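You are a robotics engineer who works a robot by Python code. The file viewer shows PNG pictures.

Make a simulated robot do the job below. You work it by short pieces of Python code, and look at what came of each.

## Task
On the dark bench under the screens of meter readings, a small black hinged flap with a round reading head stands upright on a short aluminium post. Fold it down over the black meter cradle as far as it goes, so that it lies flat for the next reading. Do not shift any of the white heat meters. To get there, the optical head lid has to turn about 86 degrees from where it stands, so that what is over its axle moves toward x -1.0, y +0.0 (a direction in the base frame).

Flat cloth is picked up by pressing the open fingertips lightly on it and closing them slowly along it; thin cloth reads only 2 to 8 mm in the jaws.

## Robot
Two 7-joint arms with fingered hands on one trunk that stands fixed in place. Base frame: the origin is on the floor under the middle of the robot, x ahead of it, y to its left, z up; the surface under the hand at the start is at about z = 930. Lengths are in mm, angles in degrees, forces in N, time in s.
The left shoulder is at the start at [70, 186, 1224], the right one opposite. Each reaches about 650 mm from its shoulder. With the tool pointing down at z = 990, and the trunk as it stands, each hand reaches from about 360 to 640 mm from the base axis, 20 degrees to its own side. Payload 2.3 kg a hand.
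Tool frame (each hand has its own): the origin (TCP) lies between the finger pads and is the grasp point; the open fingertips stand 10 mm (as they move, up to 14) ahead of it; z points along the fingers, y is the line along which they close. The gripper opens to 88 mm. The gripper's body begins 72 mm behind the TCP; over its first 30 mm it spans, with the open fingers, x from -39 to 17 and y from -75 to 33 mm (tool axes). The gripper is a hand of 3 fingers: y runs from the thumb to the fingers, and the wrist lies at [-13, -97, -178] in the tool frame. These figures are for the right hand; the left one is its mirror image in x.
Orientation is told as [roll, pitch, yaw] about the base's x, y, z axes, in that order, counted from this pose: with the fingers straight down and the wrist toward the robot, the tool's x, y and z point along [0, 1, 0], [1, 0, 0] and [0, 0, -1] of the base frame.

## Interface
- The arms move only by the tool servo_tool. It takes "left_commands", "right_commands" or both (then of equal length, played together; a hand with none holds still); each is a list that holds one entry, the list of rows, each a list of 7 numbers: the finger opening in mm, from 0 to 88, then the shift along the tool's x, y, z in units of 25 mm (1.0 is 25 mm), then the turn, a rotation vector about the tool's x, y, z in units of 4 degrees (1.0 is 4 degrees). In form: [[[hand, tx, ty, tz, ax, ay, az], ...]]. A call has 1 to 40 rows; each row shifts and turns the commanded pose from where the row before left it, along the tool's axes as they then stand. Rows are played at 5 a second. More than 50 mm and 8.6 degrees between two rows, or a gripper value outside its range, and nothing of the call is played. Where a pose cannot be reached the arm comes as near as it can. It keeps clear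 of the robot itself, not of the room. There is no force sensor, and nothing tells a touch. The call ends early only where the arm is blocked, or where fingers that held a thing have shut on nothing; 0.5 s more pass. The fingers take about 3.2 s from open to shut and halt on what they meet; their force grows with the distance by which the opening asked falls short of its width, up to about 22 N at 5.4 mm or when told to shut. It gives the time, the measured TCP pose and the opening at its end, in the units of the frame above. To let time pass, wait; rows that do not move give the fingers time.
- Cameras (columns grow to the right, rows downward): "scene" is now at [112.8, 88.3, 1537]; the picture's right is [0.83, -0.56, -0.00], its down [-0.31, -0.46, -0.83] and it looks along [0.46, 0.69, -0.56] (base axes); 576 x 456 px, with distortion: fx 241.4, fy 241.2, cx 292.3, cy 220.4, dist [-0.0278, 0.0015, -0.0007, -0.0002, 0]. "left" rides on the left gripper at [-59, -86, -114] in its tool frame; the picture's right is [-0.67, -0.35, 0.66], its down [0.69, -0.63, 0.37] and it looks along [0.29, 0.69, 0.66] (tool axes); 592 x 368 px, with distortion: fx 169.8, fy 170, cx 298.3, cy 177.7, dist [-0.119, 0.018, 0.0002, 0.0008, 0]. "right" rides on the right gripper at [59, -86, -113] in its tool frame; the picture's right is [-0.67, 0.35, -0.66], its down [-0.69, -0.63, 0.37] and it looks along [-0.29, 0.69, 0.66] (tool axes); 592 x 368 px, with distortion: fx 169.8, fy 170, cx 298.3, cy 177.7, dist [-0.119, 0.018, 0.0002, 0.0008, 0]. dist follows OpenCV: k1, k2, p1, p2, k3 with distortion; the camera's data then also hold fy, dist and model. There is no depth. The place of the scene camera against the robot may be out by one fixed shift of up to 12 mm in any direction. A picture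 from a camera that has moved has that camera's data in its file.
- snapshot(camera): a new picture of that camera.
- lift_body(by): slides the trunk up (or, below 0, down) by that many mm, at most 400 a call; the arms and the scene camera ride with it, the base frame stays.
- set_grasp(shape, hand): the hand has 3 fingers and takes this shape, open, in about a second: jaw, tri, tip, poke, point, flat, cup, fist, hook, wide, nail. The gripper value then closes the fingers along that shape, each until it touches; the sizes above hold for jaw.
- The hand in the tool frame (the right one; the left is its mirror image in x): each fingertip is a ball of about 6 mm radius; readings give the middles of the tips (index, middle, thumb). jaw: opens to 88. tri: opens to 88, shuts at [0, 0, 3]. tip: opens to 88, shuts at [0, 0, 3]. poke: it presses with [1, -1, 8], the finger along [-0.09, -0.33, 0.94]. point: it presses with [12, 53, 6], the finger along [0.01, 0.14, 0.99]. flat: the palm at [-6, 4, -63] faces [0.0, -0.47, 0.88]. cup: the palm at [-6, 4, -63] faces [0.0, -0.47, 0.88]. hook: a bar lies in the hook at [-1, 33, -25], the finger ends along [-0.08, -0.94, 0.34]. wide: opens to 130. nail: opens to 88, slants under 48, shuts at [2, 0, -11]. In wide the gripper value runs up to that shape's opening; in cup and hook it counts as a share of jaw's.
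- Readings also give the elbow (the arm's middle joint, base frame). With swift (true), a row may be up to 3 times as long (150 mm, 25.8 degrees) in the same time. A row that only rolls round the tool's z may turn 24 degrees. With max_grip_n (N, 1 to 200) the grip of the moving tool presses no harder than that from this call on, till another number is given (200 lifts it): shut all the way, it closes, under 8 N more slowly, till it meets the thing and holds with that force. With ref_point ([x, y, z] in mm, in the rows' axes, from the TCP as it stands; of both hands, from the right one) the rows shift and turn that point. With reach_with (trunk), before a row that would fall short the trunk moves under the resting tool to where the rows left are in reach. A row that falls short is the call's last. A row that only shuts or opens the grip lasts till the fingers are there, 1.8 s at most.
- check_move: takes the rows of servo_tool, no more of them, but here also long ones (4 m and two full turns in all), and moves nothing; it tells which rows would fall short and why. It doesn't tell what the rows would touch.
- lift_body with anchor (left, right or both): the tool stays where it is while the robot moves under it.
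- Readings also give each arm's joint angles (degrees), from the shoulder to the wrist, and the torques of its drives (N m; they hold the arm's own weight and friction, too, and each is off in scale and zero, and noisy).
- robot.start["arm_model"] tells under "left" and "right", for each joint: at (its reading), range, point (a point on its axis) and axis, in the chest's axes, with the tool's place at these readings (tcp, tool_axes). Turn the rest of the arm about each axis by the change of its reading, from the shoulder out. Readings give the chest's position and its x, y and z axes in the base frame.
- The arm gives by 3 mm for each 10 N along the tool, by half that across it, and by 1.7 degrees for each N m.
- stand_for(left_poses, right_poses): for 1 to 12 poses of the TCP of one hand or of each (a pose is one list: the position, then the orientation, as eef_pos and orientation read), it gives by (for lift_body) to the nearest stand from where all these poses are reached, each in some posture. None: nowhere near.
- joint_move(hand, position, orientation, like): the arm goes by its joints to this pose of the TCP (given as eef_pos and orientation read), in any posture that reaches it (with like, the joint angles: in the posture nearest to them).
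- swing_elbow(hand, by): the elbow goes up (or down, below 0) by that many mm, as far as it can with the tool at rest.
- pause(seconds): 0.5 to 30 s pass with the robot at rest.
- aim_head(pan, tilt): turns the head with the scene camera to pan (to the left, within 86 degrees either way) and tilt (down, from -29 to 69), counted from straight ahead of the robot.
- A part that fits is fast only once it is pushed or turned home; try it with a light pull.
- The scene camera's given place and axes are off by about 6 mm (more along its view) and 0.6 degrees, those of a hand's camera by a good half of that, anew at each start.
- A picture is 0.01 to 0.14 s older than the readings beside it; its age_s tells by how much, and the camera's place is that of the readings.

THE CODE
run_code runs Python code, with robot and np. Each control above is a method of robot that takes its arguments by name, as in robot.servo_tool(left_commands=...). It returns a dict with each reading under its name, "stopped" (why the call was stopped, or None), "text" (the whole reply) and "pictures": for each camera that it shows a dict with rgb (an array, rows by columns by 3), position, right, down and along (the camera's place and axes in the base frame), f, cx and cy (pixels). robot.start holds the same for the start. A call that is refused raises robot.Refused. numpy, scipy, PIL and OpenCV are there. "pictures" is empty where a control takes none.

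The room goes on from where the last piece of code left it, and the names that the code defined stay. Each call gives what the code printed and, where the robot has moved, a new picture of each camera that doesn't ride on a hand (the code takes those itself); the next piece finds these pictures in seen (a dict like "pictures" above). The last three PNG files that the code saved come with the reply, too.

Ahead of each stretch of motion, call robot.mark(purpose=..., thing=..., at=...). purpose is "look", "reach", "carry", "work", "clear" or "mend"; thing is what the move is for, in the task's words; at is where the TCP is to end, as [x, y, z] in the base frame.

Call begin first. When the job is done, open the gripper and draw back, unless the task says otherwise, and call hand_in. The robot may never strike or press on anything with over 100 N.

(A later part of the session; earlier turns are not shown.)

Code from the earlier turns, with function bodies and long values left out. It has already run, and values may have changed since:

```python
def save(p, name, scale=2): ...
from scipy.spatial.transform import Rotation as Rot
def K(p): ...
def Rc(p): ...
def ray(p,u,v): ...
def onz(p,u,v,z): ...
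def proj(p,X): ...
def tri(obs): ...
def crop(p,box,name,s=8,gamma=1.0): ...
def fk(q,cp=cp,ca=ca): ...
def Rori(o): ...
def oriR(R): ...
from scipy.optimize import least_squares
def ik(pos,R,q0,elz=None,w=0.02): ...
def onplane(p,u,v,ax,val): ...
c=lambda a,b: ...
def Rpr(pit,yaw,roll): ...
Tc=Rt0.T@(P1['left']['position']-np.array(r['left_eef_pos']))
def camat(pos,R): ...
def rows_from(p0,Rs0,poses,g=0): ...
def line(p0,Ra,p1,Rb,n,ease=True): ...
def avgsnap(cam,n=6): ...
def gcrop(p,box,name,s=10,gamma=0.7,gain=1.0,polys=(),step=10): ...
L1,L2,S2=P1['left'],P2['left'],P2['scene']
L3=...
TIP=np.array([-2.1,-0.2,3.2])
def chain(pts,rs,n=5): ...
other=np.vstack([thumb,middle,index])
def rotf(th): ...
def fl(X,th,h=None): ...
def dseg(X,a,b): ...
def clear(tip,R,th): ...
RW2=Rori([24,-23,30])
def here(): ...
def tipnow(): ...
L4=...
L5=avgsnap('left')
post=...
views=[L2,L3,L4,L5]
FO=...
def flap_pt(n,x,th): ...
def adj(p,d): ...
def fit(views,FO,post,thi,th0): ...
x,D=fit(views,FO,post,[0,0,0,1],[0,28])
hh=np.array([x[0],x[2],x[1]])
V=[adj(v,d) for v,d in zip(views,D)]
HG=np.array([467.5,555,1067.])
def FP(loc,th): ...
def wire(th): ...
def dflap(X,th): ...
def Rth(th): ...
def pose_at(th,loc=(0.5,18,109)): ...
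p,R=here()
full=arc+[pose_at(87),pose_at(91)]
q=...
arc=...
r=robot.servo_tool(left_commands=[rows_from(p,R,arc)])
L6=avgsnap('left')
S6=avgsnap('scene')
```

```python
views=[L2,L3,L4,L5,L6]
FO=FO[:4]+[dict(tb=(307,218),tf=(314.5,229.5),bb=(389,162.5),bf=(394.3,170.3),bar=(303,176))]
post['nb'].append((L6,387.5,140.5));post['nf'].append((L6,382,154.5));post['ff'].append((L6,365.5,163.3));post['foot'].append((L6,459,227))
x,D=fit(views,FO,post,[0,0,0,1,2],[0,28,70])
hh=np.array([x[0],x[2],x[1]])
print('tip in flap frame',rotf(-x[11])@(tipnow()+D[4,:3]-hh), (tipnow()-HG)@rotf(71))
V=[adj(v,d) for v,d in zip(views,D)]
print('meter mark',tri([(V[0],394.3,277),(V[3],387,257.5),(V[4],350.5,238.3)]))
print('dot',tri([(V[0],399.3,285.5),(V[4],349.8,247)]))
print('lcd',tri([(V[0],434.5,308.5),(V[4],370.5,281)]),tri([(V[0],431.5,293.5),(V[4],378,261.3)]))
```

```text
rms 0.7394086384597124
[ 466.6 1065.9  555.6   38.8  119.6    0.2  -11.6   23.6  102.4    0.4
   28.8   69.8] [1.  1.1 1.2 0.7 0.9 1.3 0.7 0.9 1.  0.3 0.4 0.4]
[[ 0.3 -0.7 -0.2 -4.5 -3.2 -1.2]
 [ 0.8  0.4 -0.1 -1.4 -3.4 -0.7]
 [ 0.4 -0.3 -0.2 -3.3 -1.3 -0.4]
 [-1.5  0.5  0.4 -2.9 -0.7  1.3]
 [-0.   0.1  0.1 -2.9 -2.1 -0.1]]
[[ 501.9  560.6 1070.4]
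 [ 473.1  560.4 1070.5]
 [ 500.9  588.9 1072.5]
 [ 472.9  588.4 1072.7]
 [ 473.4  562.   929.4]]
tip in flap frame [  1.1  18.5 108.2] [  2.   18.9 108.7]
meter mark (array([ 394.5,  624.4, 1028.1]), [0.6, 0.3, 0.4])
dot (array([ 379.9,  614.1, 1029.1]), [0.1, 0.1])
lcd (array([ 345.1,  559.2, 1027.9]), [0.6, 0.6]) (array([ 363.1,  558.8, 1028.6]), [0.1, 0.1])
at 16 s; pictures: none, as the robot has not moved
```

```python
p,R=here()
arc=[pose_at(t,(0.5,18.5,109.5)) for t in (73,77,81,84.5,87,89,90.7,92)]
robot.mark(purpose="work", thing="optical head lid (hinged flap)", at=arc[-1][0].tolist())
r=robot.servo_tool(left_commands=[rows_from(p,R,arc)])
print(r['text'],tipnow(),arc[-1][0])
L7=avgsnap('left');S7=avgsnap('scene');r7=r
gcrop(L7,(240,110,470,310),'a.png',5,0.7,1.2,polys=wire(90))
gcrop(L7,(270,135,410,265),'b.png',8,0.7,1.5)
gcrop(S7,(235,205,335,310),'c.png',8,0.7,1.3)
```

```text
clock: 17.8
left_eef_pos: [354.1, 572.1, 1065.4]
left_orientation: [-5.9, -52.6, 49.0]
left_grip_width: 0.0
left_shape: poke
left_fingertips: [[-1.2, 2.0, 2.3], [6.7, -3.2, -39.0], [-5.7, -2.2, -34.3]]
left_joint angles: [96.2, 24.0, -53.1, 102.2, 8.5, 83.1, 53.5]
left_joint torques: [5.14, -0.45, -1.94, 0.12, 0.2, 0.27, 0.04]
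left_elbow: [268.9, 298.2, 1231.2]
right_eef_pos: [355.4, 9.3, 1314.5]
right_orientation: [-0.2, 0.1, 0.0]
right_grip_width: 88.0
right_shape: jaw
right_fingertips: [[5.8, 49.2, 1.3], [-9.2, 49.9, 2.6], [0.2, -49.3, 1.2]]
right_joint angles: [170.3, 0.0, 52.7, 77.7, -37.2, -73.4, 54.2]
right_joint torques: [3.44, 2.13, 0.46, -2.65, -0.26, 0.23, 0.01]
right_elbow: [124.3, -166.1, 1445.7]
left joints allow a turn about the tool's z of: [360.0, -220.0]
trunk travel left (down, up): [-782.0, 58.0]
chest position: [3.2, 2.2, 1223.9]
chest axes: [[1.0, 0.0, -0.0034], [-0.0001, 1.0, -0.0024], [0.0034, 0.0024, 1.0]]
head pan, tilt: [56.0, 33.6] [ 357.1  573.4 1065.7] [ 354.8  573.4 1065.6]
at 18 s; pictures: scene, a.png, b.png, c.png
```

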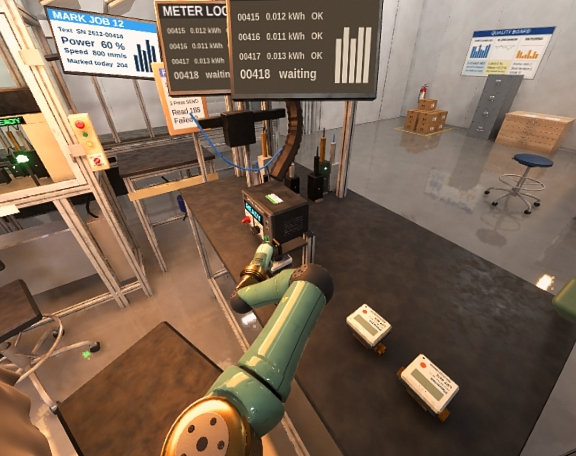

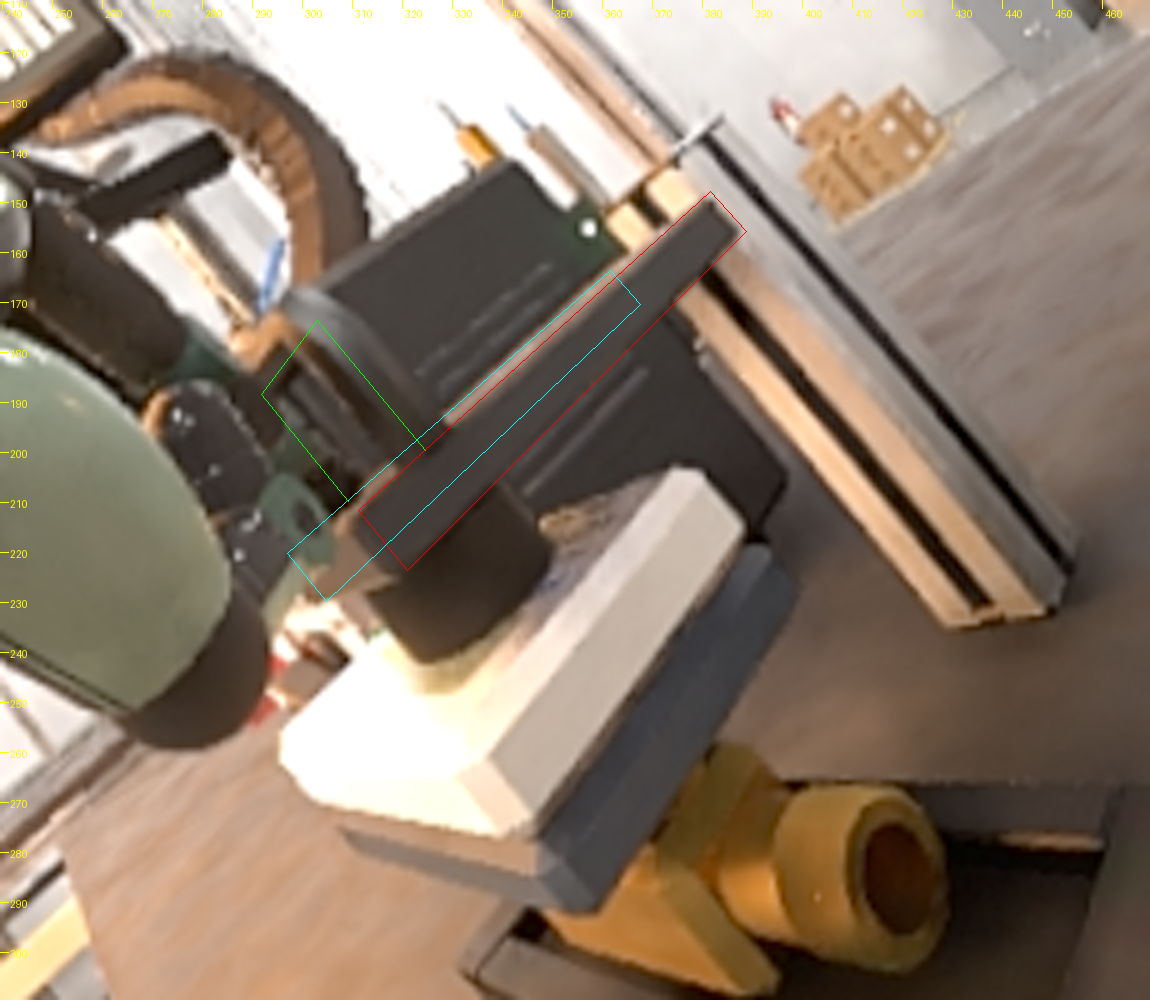

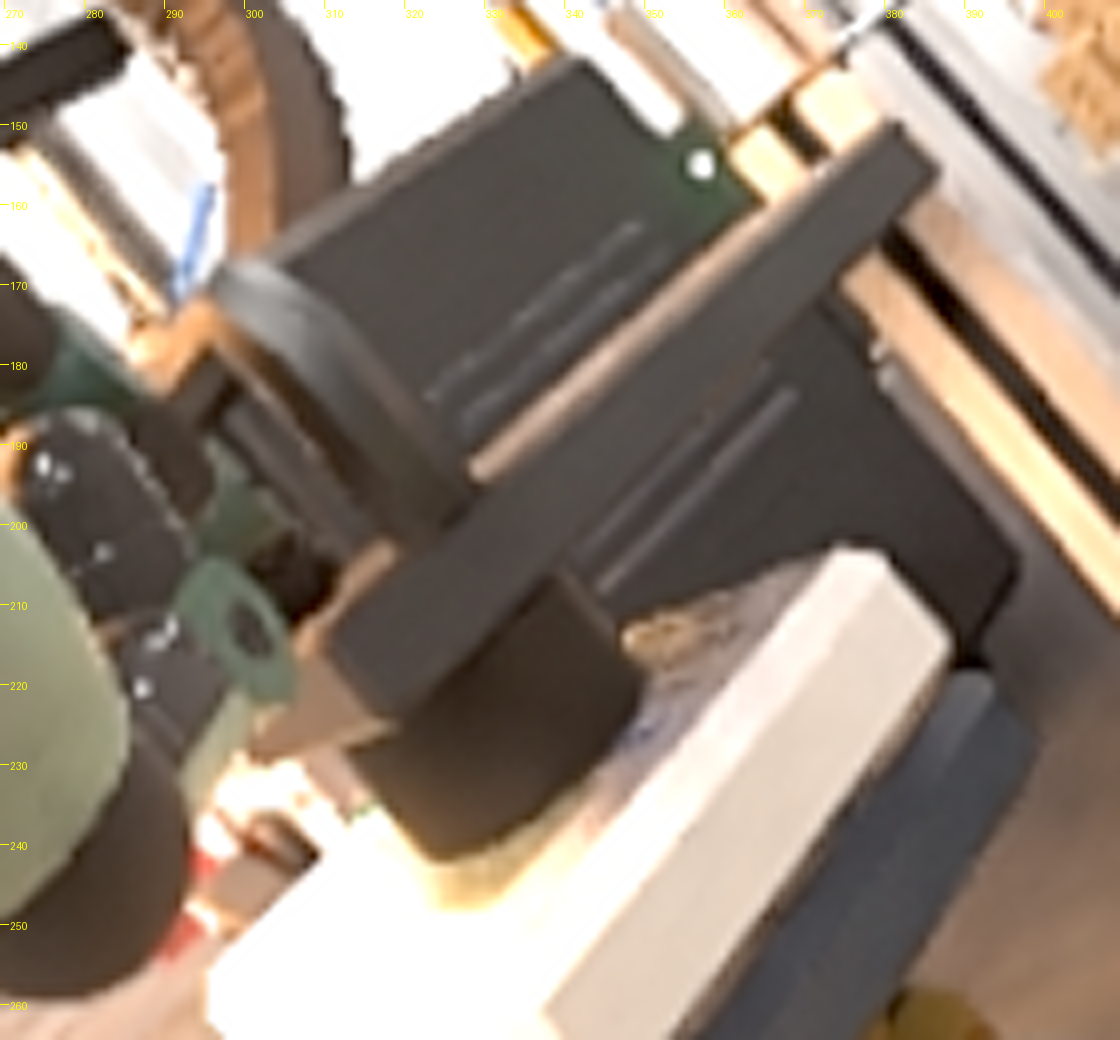

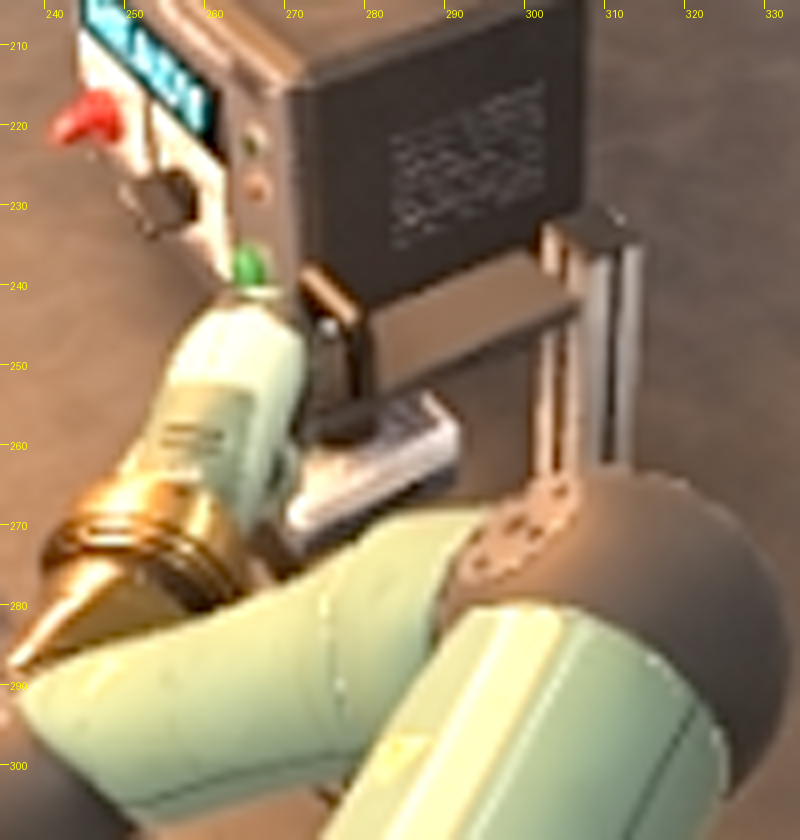

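```python
views=[L2,L3,L4,L5,L6,L7]
FO=FO[:5]+[dict(tb=(309.7,214.7),tf=(319,225),bb=(381.5,149),bf=(387.3,156),bar=(303,173))]
post['nb'].append((L7,383.5,132.5));post['nf'].append((L7,374.5,141.5));post['ff'].append((L7,359.5,152));post['foot'].append((L7,451,232))
x,D=fit(views,FO,post,[0,0,0,1,2,3],[0,28,70,90])
V=[adj(v,d) for v,d in zip(views,D)]
hh=np.array([x[0],x[2],x[1]])
print('tip in flap frame',rotf(-x[12])@(tipnow()+D[5,:3]-hh))
a=np.linspace(0,2*np.pi,40)
def ring(n,th,rad=16,c=102): return np.c_[np.full(40,n),19.4+rad*np.cos(a),c+rad*np.sin(a)]@rotf(th).T+hh
R_=ring(-35.6,x[12]);print('head face z',R_[:,2].min(),R_[:,2].max())
M_=R_.copy();M_[:,2]=1028.5
gcrop(V[5],(290,190,400,280),'a.png',10,0.8,1.0,polys=[(R_,'red'),(M_,'cyan')])
gcrop(V[1],(320,270,400,335),'b.png',10,0.7,1.5,polys=[(ring(-35.6,x[9]),'red')])
```

```text
rms 0.7798468933890913
[ 466.8 1065.6  555.6   38.6  119.8    0.1  -11.9   23.5  102.     0.4
   28.7   69.7   90.3] [0.8 0.8 1.1 0.7 0.7 1.2 0.6 0.7 0.8 0.3 0.3 0.4 0.4]
[[ 0.3 -0.7 -0.1 -5.2 -2.9 -1.4]
 [ 0.8  0.5 -0.  -2.3 -3.1 -1. ]
 [ 0.4 -0.4 -0.2 -4.  -0.9 -0.6]
 [-1.5  0.5  0.4 -3.6 -0.5  1.1]
 [ 0.   0.   0.1 -3.7 -1.9 -0.4]
 [ 0.   0.1 -0.1 -2.8 -0.8 -0.4]]
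[[ 501.4  560.  1070.9]
 [ 473.   560.1 1070.4]
 [ 500.8  588.6 1072.4]
 [ 472.8  588.  1072.7]
 [ 473.6  561.1  929.3]]
tip in flap frame [  0.5  17.9 109.7]
head face z 1029.4140480418182 1029.5673501263075
at 18 s; pictures: a.png, b.png
```

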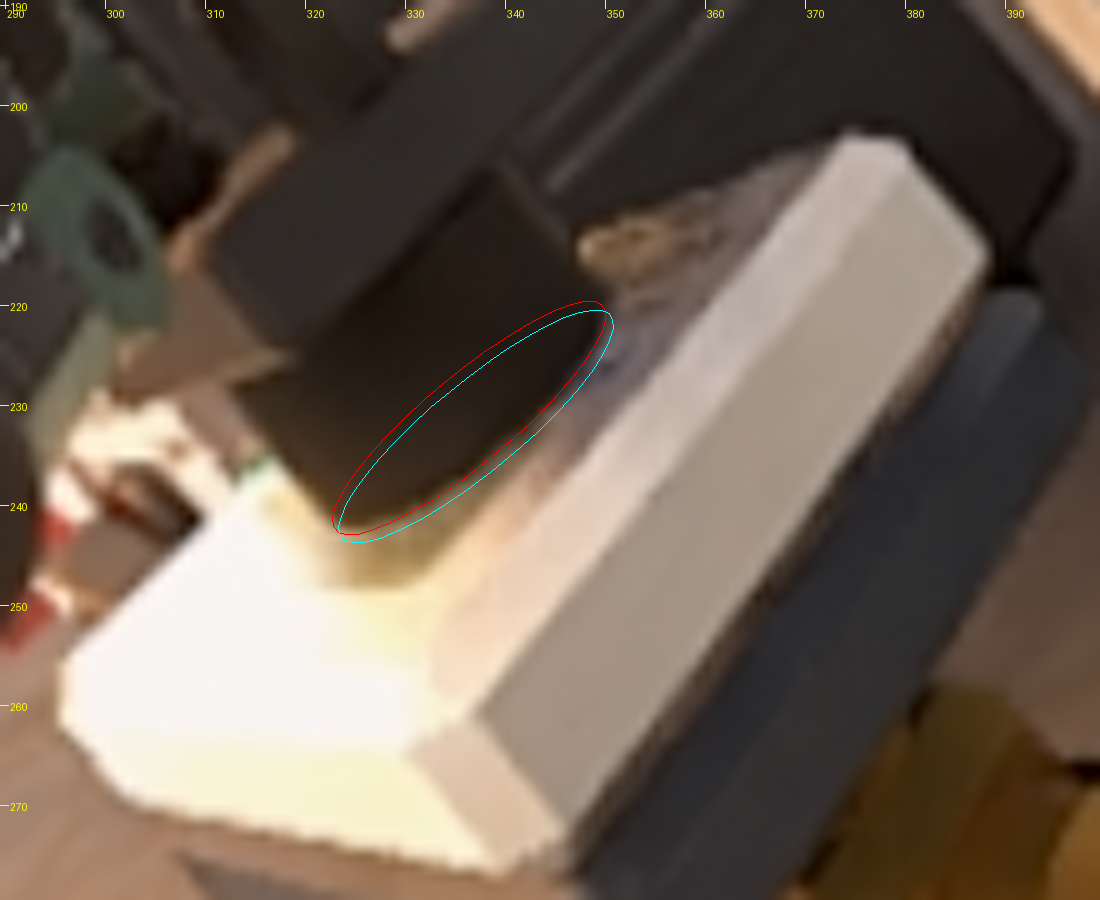

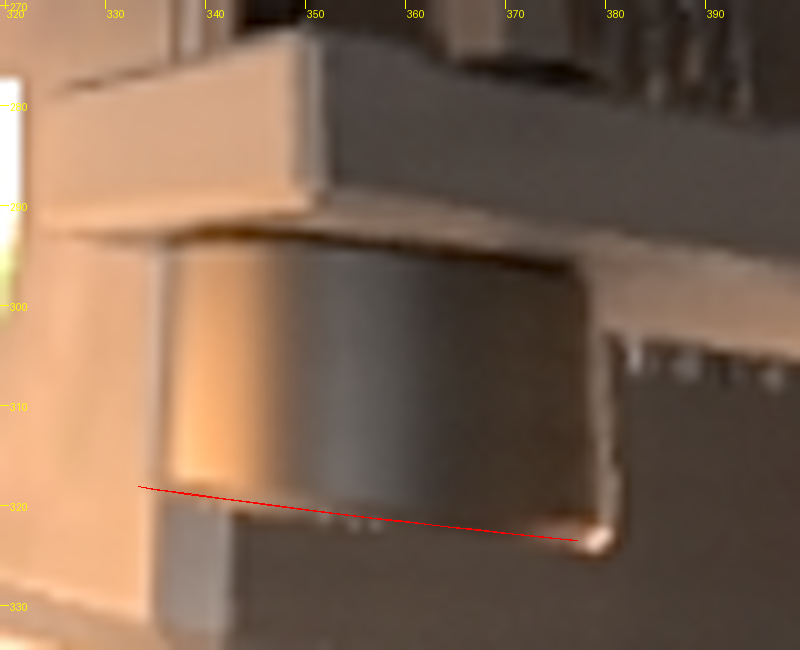

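```python
p,R=here()
E=np.array([300,520,1185.]);RE=Rori([12,-35,34])
rv=Rot.from_matrix(R.T@RE).as_rotvec();c1=p+[-42,-14,50]
ss=[0.04,0.12,0.24,0.38,0.53,0.68,0.82,0.93,1.0]
A=[((1-s)**2*p+2*s*(1-s)*c1+s*s*E,R@Rot.from_rotvec(rv*s**1.5).as_matrix()) for s in ss]
print([round(clear(pp+RR@TIP,RR,90),1) for pp,RR in A])
rows=rows_from(p,R,A)
for i in range(4,len(rows)): rows[i][0]=88.
c_=robot.check_move(left_commands=[rows]);print(c_['text'])
if c_['text'].startswith('every row'):
    robot.mark(purpose="clear", thing="optical head lid (hinged flap)", at=E.tolist())
    r=robot.servo_tool(left_commands=[rows])
    print(r['text'])
    L8=avgsnap('left');S8=avgsnap('scene')
    gcrop(L8,(0,0,592,368),'a.png',2,0.8,1.0,step=50)
    gcrop(L8,(320,110,480,270),'b.png',6,0.7,1.2,polys=wire(90))
    gcrop(S8,(235,205,335,310),'c.png',8,0.7,1.3)
```

```text
[6.8, 10.8, 21.4, 36.7, 54.8, 74.2, 93.1, 108.5, 118.6]
every row is in reach
left fingertips at the last pose, as now bent (base frame): [[304.0, 522.0, 1183.0], [281.0, 506.0, 1215.0], [291.0, 500.0, 1209.0]]
clock: 20.1
left_eef_pos: [298.9, 521.1, 1186.4]
left_orientation: [12.2, -35.0, 33.9]
left_grip_width: 0.0
left_shape: poke
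left_fingertips: [[-2.0, 1.1, 2.9], [6.7, -3.2, -39.0], [-5.7, -2.2, -34.3]]
left_joint angles: [114.0, 4.1, -93.2, 127.9, -35.8, 82.5, 67.9]
left_joint torques: [5.11, -1.14, -2.37, -0.77, 0.43, 0.15, 0.06]
left_elbow: [275.4, 226.4, 1318.0]
right_eef_pos: [355.7, 9.4, 1314.4]
right_orientation: [-0.2, 0.1, 0.0]
right_grip_width: 88.0
right_shape: jaw
right_fingertips: [[5.8, 49.2, 1.3], [-9.2, 49.9, 2.6], [0.2, -49.3, 1.2]]
right_joint angles: [170.2, -0.1, 52.7, 77.5, -37.2, -73.5, 54.2]
right_joint torques: [3.09, 1.67, 0.53, -2.74, -0.25, 0.26, 0.04]
right_elbow: [122.4, -167.9, 1448.0]
left joints allow a turn about the tool's z of: [360.0, -220.0]
trunk travel left (down, up): [-782.0, 58.0]
chest position: [3.3, 1.9, 1223.7]
chest axes: [[1.0, 0.0, -0.0035], [0.0, 1.0, -0.0021], [0.0035, 0.0021, 1.0]]
head pan, tilt: [56.0, 33.6]
at 20 s; pictures: scene, a.png, b.png, c.png
```

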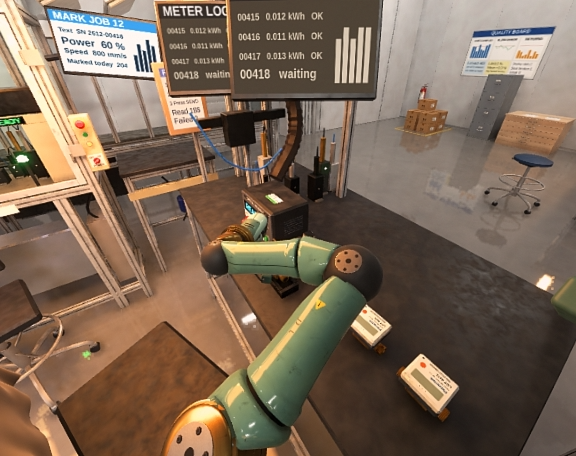

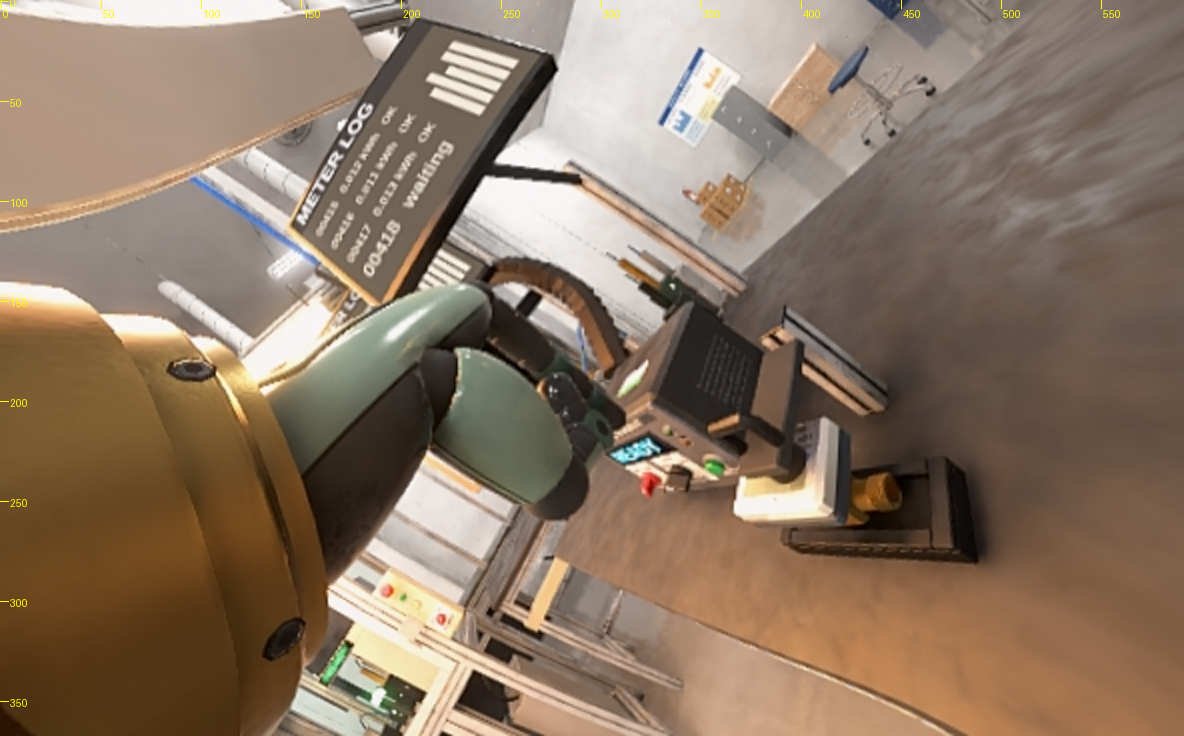

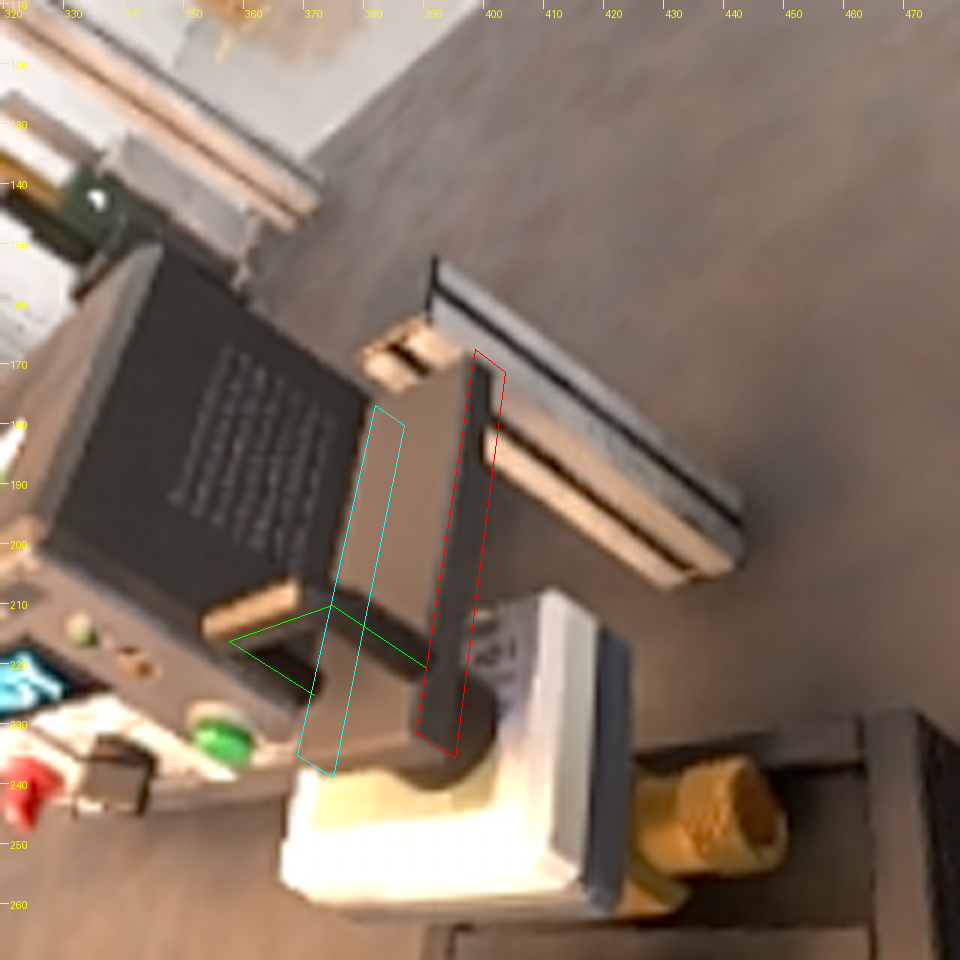

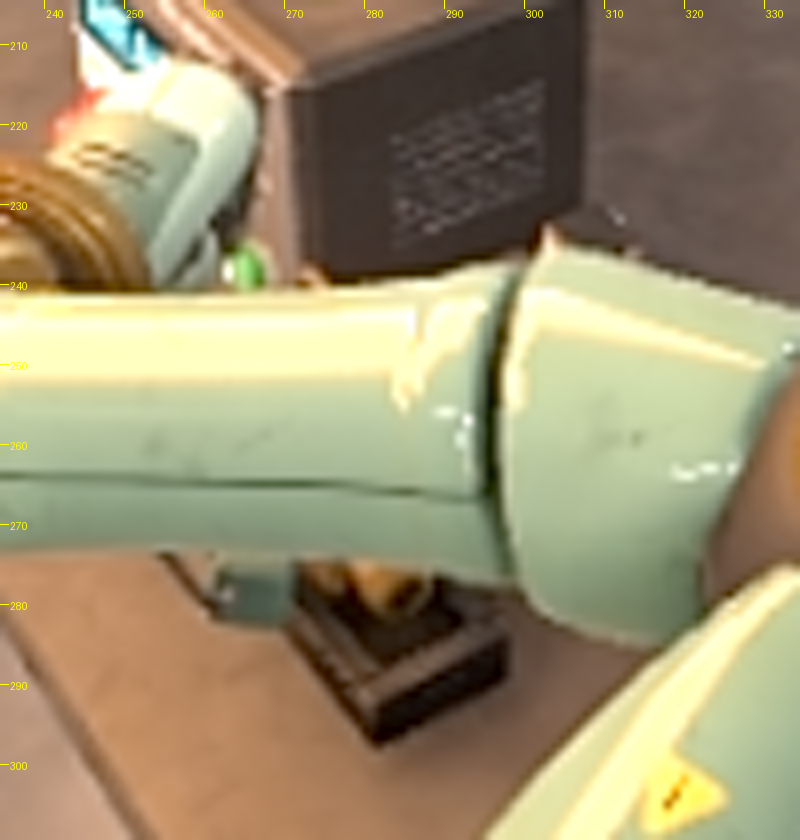

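```python
robot.mark(purpose="clear", thing="optical head lid (hinged flap)", at=E.tolist())
r=robot.set_grasp(shape='jaw',hand='left')
print(r['left_grip_width'],r['left_eef_pos'])
L9=avgsnap('left')
gcrop(L9,(320,110,480,270),'b.png',6,0.7,1.0,polys=wire(90)+[(np.array([[345.1,559.2,1027.9],[363.1,558.8,1028.6]]),'blue')])
```

```text
79.1 [300.4, 522.3, 1185.5]
at 21 s; pictures: scene, b.png
```

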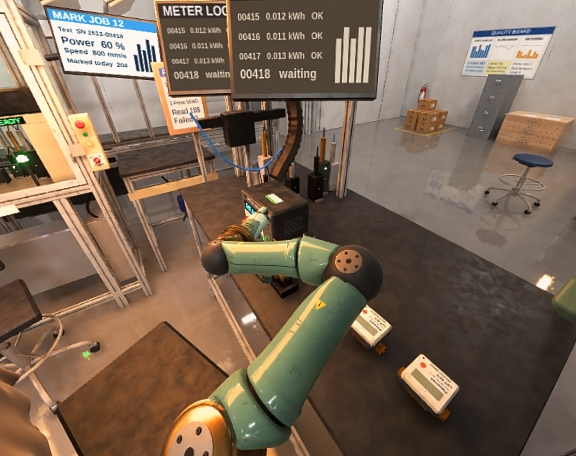

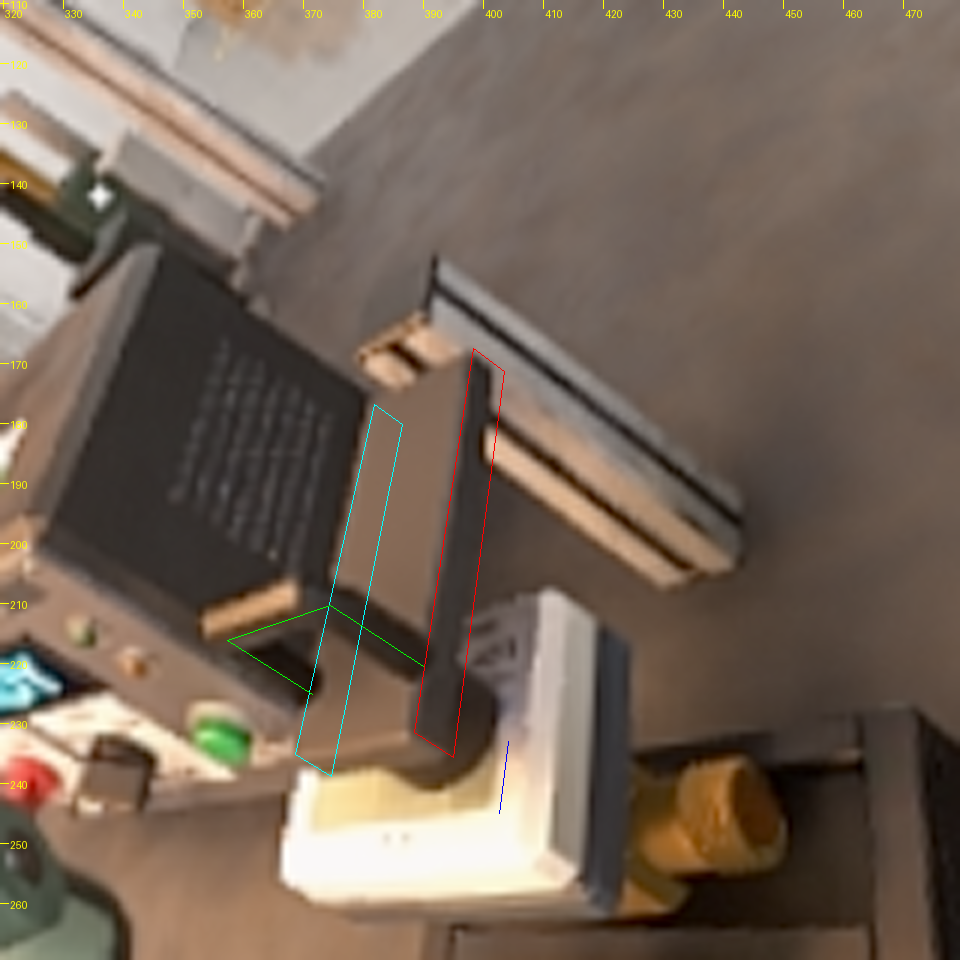

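Request:
hand_in()

```text
Handed in.
```

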